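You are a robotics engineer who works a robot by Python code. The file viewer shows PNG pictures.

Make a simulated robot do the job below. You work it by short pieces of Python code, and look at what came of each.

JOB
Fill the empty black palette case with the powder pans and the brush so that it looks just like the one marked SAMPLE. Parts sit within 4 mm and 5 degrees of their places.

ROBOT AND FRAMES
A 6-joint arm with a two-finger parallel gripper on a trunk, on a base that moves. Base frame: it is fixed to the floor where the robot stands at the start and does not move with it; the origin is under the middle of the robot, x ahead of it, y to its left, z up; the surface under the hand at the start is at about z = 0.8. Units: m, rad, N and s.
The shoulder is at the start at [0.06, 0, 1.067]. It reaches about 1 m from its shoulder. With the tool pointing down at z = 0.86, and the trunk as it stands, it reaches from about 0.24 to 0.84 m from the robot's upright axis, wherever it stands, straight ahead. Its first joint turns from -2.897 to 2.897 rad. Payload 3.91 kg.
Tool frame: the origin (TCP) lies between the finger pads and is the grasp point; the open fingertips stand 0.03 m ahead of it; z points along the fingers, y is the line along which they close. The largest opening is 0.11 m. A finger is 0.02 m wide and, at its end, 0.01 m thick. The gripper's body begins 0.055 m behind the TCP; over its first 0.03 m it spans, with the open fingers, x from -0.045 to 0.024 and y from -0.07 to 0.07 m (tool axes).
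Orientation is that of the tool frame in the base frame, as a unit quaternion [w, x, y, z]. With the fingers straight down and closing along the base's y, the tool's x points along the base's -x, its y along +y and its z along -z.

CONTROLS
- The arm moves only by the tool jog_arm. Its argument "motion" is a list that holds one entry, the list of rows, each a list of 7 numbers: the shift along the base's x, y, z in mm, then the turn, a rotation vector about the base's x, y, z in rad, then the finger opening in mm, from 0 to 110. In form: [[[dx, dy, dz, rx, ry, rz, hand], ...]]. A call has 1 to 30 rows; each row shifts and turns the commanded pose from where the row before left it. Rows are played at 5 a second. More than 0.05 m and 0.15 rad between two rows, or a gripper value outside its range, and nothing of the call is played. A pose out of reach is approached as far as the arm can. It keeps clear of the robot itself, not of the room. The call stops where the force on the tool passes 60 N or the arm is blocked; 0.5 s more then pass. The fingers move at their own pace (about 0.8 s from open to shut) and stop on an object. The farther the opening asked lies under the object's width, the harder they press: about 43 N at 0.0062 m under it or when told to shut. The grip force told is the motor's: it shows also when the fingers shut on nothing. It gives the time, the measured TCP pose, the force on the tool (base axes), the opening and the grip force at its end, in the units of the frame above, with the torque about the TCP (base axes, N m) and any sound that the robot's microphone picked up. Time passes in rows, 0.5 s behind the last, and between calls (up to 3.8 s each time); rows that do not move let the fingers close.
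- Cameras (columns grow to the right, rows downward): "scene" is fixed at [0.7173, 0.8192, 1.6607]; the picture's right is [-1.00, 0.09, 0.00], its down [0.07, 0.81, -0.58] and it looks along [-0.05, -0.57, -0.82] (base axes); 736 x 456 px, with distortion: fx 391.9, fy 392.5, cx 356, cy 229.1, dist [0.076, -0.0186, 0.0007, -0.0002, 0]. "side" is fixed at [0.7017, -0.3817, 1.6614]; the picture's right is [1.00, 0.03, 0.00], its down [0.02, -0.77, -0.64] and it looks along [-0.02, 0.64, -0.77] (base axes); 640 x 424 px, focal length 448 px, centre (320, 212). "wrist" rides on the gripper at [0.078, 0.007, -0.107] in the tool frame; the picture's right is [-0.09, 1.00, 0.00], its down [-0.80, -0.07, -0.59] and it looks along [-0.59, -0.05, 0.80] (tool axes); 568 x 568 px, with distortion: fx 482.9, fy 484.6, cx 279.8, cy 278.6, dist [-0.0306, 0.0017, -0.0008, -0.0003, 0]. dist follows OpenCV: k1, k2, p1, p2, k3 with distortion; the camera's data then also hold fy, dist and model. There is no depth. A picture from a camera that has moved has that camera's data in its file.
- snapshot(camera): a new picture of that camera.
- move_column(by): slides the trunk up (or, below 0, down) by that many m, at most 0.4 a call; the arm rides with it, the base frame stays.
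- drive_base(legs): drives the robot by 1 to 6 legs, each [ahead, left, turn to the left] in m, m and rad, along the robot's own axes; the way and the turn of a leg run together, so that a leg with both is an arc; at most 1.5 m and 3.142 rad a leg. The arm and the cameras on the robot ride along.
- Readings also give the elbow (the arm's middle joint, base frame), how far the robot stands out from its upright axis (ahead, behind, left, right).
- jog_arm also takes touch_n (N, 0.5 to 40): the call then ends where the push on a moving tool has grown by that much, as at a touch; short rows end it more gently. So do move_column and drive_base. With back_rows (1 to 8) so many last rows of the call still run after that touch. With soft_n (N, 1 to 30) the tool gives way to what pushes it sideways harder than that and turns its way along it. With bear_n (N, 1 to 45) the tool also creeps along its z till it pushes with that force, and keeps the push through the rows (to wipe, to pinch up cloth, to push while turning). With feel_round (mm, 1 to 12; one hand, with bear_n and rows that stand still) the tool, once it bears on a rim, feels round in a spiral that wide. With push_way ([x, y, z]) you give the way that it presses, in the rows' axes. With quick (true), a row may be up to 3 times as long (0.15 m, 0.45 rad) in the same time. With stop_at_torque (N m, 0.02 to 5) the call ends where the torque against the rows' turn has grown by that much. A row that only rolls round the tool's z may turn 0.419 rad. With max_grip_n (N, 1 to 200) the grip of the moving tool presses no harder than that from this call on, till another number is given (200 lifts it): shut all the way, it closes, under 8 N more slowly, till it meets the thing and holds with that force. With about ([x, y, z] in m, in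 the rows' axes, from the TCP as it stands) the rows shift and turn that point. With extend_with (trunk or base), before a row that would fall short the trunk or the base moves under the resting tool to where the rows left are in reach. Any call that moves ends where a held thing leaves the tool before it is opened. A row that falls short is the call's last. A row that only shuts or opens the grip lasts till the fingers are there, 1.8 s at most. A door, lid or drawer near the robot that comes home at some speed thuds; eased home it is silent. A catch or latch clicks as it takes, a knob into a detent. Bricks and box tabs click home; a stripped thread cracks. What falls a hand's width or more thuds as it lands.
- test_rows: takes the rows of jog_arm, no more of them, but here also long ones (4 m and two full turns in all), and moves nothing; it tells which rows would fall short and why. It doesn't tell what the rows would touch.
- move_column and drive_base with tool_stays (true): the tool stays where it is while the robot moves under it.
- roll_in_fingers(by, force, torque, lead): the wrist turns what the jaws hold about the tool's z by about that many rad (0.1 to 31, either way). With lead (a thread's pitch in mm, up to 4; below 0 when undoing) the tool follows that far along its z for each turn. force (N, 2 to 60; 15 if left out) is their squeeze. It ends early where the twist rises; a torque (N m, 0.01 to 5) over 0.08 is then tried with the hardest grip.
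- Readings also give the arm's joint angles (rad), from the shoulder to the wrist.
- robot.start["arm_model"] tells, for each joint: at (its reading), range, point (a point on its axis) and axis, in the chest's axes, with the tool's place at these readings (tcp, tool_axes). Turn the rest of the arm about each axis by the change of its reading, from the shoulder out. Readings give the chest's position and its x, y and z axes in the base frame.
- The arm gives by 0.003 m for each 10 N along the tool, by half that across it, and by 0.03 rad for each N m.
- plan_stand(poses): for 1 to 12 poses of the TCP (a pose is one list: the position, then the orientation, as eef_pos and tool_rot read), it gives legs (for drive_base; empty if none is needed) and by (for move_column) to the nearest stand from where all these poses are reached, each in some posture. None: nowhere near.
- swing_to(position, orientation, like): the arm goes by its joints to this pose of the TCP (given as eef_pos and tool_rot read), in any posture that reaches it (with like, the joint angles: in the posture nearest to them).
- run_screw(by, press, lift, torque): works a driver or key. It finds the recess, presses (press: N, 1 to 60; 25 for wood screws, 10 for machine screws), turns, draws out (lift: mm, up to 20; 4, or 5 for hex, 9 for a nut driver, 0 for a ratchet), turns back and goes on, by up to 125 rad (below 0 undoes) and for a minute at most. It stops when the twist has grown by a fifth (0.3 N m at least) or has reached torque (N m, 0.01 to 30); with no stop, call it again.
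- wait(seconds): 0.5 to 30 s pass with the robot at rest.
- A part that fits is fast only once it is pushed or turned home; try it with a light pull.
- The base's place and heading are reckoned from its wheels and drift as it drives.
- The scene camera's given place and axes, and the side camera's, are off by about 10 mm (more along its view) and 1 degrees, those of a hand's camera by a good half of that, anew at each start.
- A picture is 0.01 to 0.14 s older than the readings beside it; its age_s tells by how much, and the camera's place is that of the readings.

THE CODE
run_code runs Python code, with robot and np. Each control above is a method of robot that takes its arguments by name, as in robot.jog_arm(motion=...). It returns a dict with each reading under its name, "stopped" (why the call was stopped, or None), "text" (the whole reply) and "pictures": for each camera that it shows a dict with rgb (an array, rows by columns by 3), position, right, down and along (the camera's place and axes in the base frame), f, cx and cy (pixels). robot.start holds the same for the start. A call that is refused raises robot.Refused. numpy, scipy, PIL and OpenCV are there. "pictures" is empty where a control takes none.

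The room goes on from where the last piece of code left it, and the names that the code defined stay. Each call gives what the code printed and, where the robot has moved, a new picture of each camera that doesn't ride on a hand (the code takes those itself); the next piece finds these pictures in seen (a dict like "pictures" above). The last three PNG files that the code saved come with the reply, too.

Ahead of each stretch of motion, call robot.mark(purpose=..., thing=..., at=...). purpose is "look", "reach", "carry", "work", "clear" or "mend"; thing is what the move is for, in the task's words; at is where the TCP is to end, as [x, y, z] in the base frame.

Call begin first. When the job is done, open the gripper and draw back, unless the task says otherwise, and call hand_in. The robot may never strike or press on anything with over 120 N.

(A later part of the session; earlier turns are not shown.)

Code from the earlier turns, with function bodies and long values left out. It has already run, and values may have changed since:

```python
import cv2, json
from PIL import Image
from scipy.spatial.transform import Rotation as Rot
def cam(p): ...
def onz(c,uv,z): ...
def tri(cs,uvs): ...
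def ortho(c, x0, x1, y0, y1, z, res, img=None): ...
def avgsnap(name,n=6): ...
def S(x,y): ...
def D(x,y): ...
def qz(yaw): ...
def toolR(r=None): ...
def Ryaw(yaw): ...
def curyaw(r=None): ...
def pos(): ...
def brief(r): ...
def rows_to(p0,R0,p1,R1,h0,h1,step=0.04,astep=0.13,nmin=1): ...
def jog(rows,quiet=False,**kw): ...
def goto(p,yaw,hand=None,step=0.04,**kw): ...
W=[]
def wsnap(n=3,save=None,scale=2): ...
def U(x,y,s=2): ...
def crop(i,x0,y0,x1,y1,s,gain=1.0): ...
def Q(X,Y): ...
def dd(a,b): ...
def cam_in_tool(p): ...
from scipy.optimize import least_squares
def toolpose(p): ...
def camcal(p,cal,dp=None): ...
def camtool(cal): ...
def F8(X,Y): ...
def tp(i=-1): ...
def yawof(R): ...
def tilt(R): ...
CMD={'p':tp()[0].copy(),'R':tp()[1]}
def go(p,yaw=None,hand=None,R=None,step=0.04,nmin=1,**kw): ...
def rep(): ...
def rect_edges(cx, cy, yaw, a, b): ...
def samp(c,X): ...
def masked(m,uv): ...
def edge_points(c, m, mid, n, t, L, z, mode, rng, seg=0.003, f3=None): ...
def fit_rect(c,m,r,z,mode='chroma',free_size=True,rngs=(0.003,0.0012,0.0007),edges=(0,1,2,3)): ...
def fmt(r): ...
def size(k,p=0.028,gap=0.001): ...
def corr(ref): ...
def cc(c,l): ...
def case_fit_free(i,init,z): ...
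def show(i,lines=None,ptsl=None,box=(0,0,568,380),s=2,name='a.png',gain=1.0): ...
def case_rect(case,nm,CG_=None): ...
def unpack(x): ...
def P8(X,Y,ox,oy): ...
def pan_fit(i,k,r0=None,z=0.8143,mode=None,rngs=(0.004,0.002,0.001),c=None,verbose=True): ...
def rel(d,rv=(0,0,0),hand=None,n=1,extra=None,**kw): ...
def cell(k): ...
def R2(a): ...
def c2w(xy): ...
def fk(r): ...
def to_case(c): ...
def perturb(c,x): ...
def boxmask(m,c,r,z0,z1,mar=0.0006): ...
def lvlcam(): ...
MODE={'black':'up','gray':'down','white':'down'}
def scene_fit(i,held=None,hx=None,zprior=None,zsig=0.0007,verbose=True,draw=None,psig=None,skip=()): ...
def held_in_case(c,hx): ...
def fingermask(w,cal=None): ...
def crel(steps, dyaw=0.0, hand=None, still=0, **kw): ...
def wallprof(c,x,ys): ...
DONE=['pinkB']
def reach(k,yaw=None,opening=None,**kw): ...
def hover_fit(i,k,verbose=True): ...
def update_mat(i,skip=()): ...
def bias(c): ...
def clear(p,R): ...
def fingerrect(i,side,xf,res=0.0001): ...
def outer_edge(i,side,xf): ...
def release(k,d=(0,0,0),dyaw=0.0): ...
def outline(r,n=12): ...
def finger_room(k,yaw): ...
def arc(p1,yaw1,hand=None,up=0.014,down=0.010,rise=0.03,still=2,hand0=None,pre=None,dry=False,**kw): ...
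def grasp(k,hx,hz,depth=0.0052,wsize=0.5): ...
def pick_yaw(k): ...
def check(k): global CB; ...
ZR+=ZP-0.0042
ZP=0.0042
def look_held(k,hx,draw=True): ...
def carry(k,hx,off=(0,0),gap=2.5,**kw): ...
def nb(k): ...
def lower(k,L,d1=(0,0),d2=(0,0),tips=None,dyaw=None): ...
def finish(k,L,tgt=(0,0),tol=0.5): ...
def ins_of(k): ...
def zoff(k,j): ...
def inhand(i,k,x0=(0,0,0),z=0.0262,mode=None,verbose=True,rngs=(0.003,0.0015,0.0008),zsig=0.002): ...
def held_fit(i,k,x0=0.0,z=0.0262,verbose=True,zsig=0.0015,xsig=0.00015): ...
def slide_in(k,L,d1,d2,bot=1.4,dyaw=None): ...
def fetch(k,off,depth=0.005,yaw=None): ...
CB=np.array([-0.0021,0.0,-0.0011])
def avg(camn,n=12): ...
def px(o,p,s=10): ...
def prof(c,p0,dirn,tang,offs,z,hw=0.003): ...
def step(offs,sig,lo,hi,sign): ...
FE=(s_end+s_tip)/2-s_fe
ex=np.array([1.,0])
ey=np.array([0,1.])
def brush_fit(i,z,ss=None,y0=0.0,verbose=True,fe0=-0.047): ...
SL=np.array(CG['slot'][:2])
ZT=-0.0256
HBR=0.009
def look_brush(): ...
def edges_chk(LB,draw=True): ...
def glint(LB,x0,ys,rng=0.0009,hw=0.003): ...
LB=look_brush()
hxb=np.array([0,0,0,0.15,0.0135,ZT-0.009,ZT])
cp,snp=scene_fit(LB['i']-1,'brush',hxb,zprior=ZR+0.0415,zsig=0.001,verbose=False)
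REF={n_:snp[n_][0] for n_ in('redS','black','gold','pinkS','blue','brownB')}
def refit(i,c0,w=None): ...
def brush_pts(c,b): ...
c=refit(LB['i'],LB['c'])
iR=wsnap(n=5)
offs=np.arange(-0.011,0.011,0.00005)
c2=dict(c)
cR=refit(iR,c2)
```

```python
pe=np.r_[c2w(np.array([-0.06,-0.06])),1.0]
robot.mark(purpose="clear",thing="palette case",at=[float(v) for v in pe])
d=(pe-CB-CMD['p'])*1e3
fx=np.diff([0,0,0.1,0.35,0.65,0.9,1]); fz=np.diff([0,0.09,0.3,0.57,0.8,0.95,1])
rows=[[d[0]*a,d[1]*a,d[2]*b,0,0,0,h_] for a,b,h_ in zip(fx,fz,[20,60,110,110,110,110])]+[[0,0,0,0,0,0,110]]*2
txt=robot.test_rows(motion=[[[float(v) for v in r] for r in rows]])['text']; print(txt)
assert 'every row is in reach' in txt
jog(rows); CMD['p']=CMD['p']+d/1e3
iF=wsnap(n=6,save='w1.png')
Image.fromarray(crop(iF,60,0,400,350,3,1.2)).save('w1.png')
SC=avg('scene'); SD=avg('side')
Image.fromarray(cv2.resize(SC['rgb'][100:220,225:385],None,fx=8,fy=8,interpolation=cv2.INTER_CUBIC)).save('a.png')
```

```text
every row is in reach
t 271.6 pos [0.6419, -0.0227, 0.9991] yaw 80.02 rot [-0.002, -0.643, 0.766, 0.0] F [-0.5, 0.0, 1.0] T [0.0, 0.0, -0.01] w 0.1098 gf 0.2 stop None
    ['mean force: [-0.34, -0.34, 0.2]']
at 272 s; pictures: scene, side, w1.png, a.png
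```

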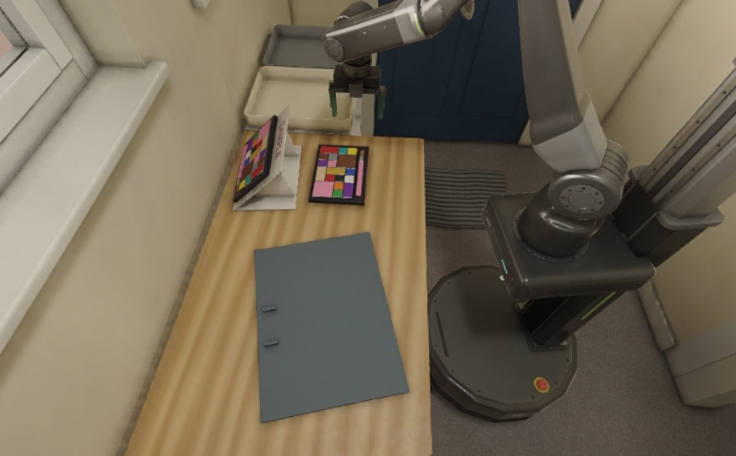

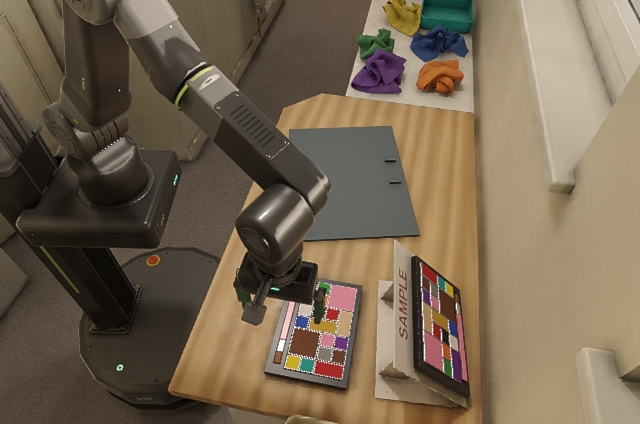

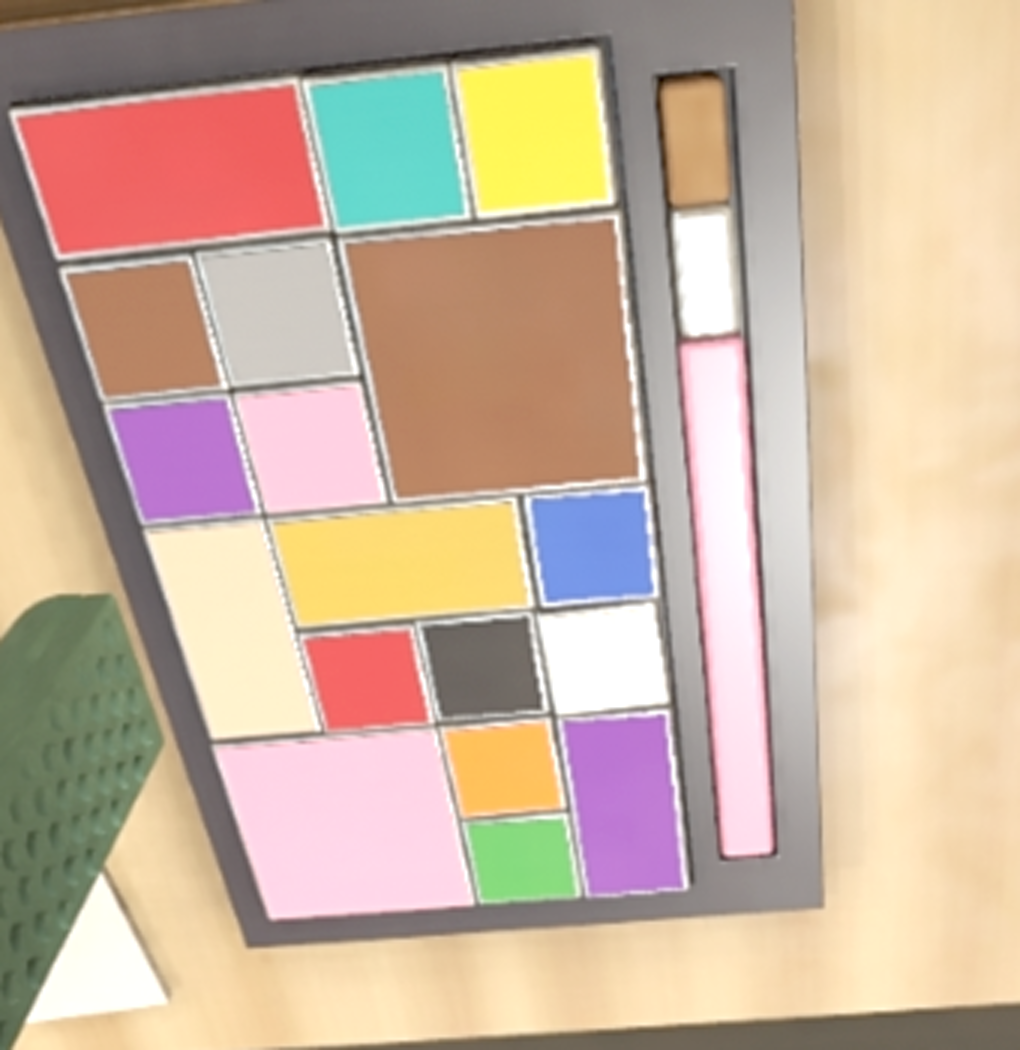

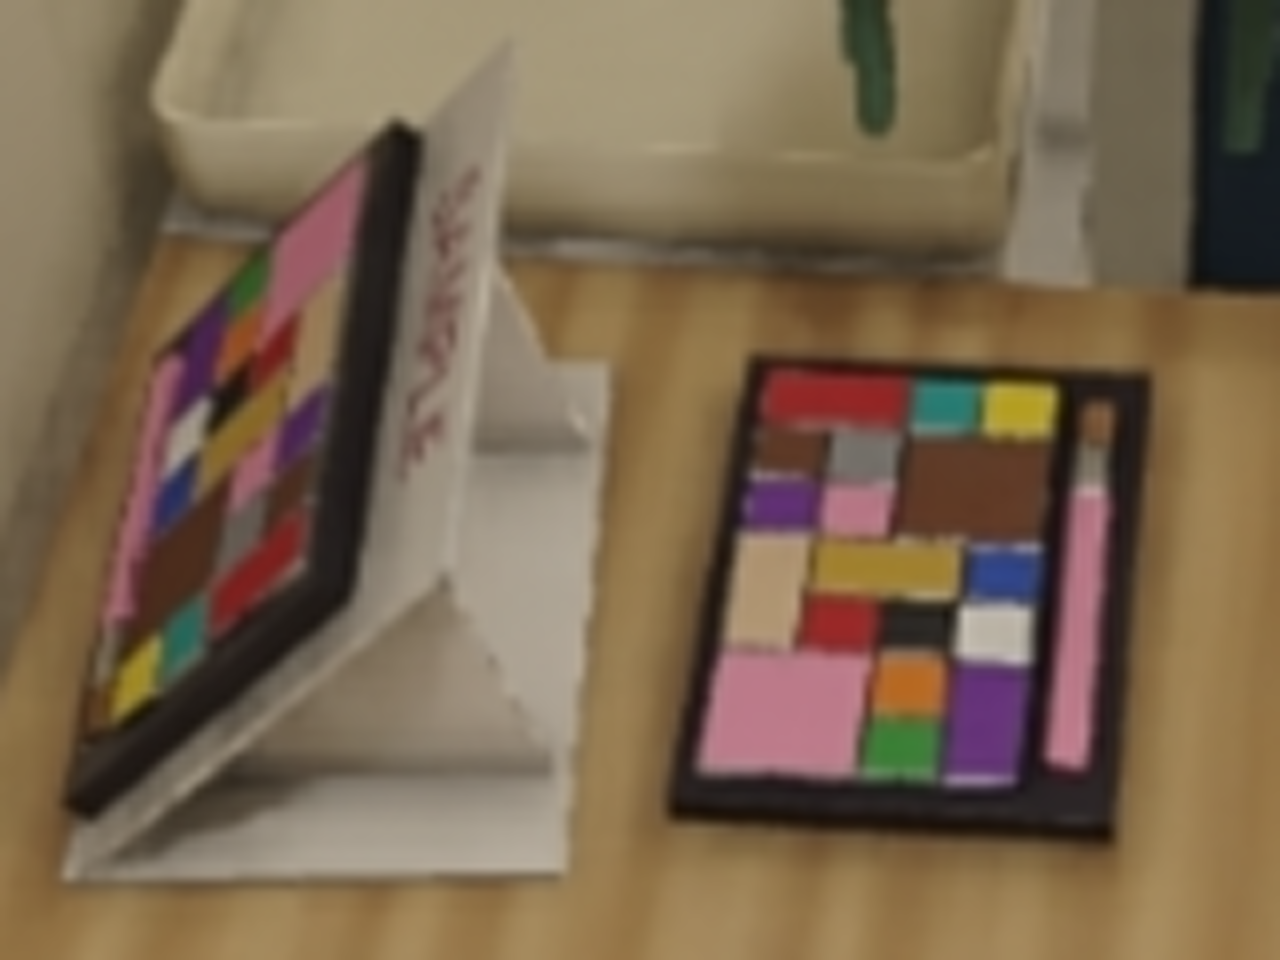

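```python
cF,snF=scene_fit(iF,verbose=False,zsig=0.002)
for n_,(p_,js) in snF.items(): print(n_,np.round((p_[:2]-cell(n_))*1e3,1),'%.1f deg'%np.degrees(p_[2]),js)
# rectify: mine from the wrist picture, the sample from the side picture
gx,gy=np.meshgrid(np.arange(0.07,-0.095,-0.00025),np.arange(-0.112,0.112,0.00025))
V,_=samp(cF,np.stack([gx,gy,np.full_like(gx,ZP)],-1))
srcp=np.array([px((255,245),p,6) for p in [(996,106),(1187,252),(1233,828),(1012,692)]],np.float32)
dst=np.array([[0.056,-0.098],[-0.056,-0.098],[-0.056,0.098],[0.056,0.098]],np.float32)
Hm=cv2.getPerspectiveTransform(dst,srcp); uv=cv2.perspectiveTransform(np.stack([gx,gy],-1).astype(np.float32),Hm)
Sm=cv2.remap(SD['rgb'],uv[...,0],uv[...,1],cv2.INTER_CUBIC)
Image.fromarray(np.hstack([Sm,np.clip(V,0,255).astype(np.uint8)])).save('a.png')
```

```text
pinkB [0.4 0.8] -0.1 deg [0, 1, 2, 3]
tan [0.4 0.2] 0.1 deg [0, 1, 2, 3]
purpleS [0.7 0.3] -0.5 deg [0, 1, 2, 3]
green [-0.   0.6] -0.2 deg [0, 1, 2, 3]
orange [0.4 0.7] 0.9 deg [0, 1, 2, 3]
purpleL [0.  0.9] 0.0 deg [0, 1, 2, 3]
redS [0.5 0.9] 0.1 deg [0, 1, 2, 3]
black [0.9 0.1] 0.1 deg [0, 1, 2, 3]
gold [0.6 0.5] -0.1 deg [0, 1, 2, 3]
pinkS [0.8 0.5] -0.0 deg [0, 1, 2, 3]
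white [0.6 0.7] 1.6 deg [0, 1, 2, 3]
blue [-0.2  0.4] -0.2 deg [0, 1, 2, 3]
brownS [0.8 0.5] 0.2 deg [0, 1, 2, 3]
gray [0.9 0. ] 0.4 deg [0, 1, 2, 3]
brownB [0.4 0.6] -0.3 deg [0, 1, 2, 3]
redL [ 0.8 -0.3] 0.2 deg [0, 1, 2, 3]
teal [0.9 0.1] 0.3 deg [0, 1, 2, 3]
yellow [0.9 0. ] 0.4 deg [0, 1, 2, 3]
at 272 s; pictures: a.png
```

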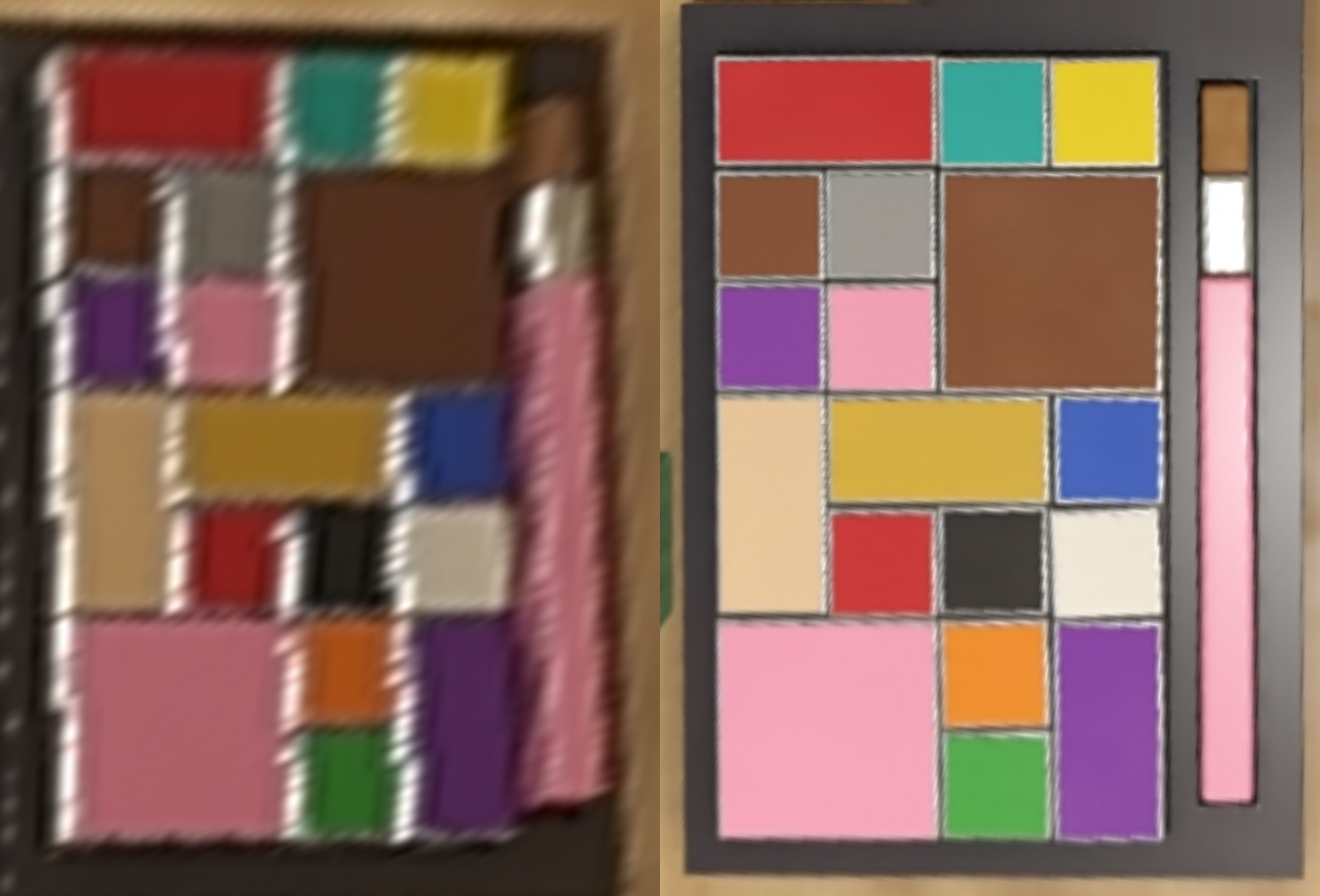

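Request:
hand_in()

```text
Handed in.
```

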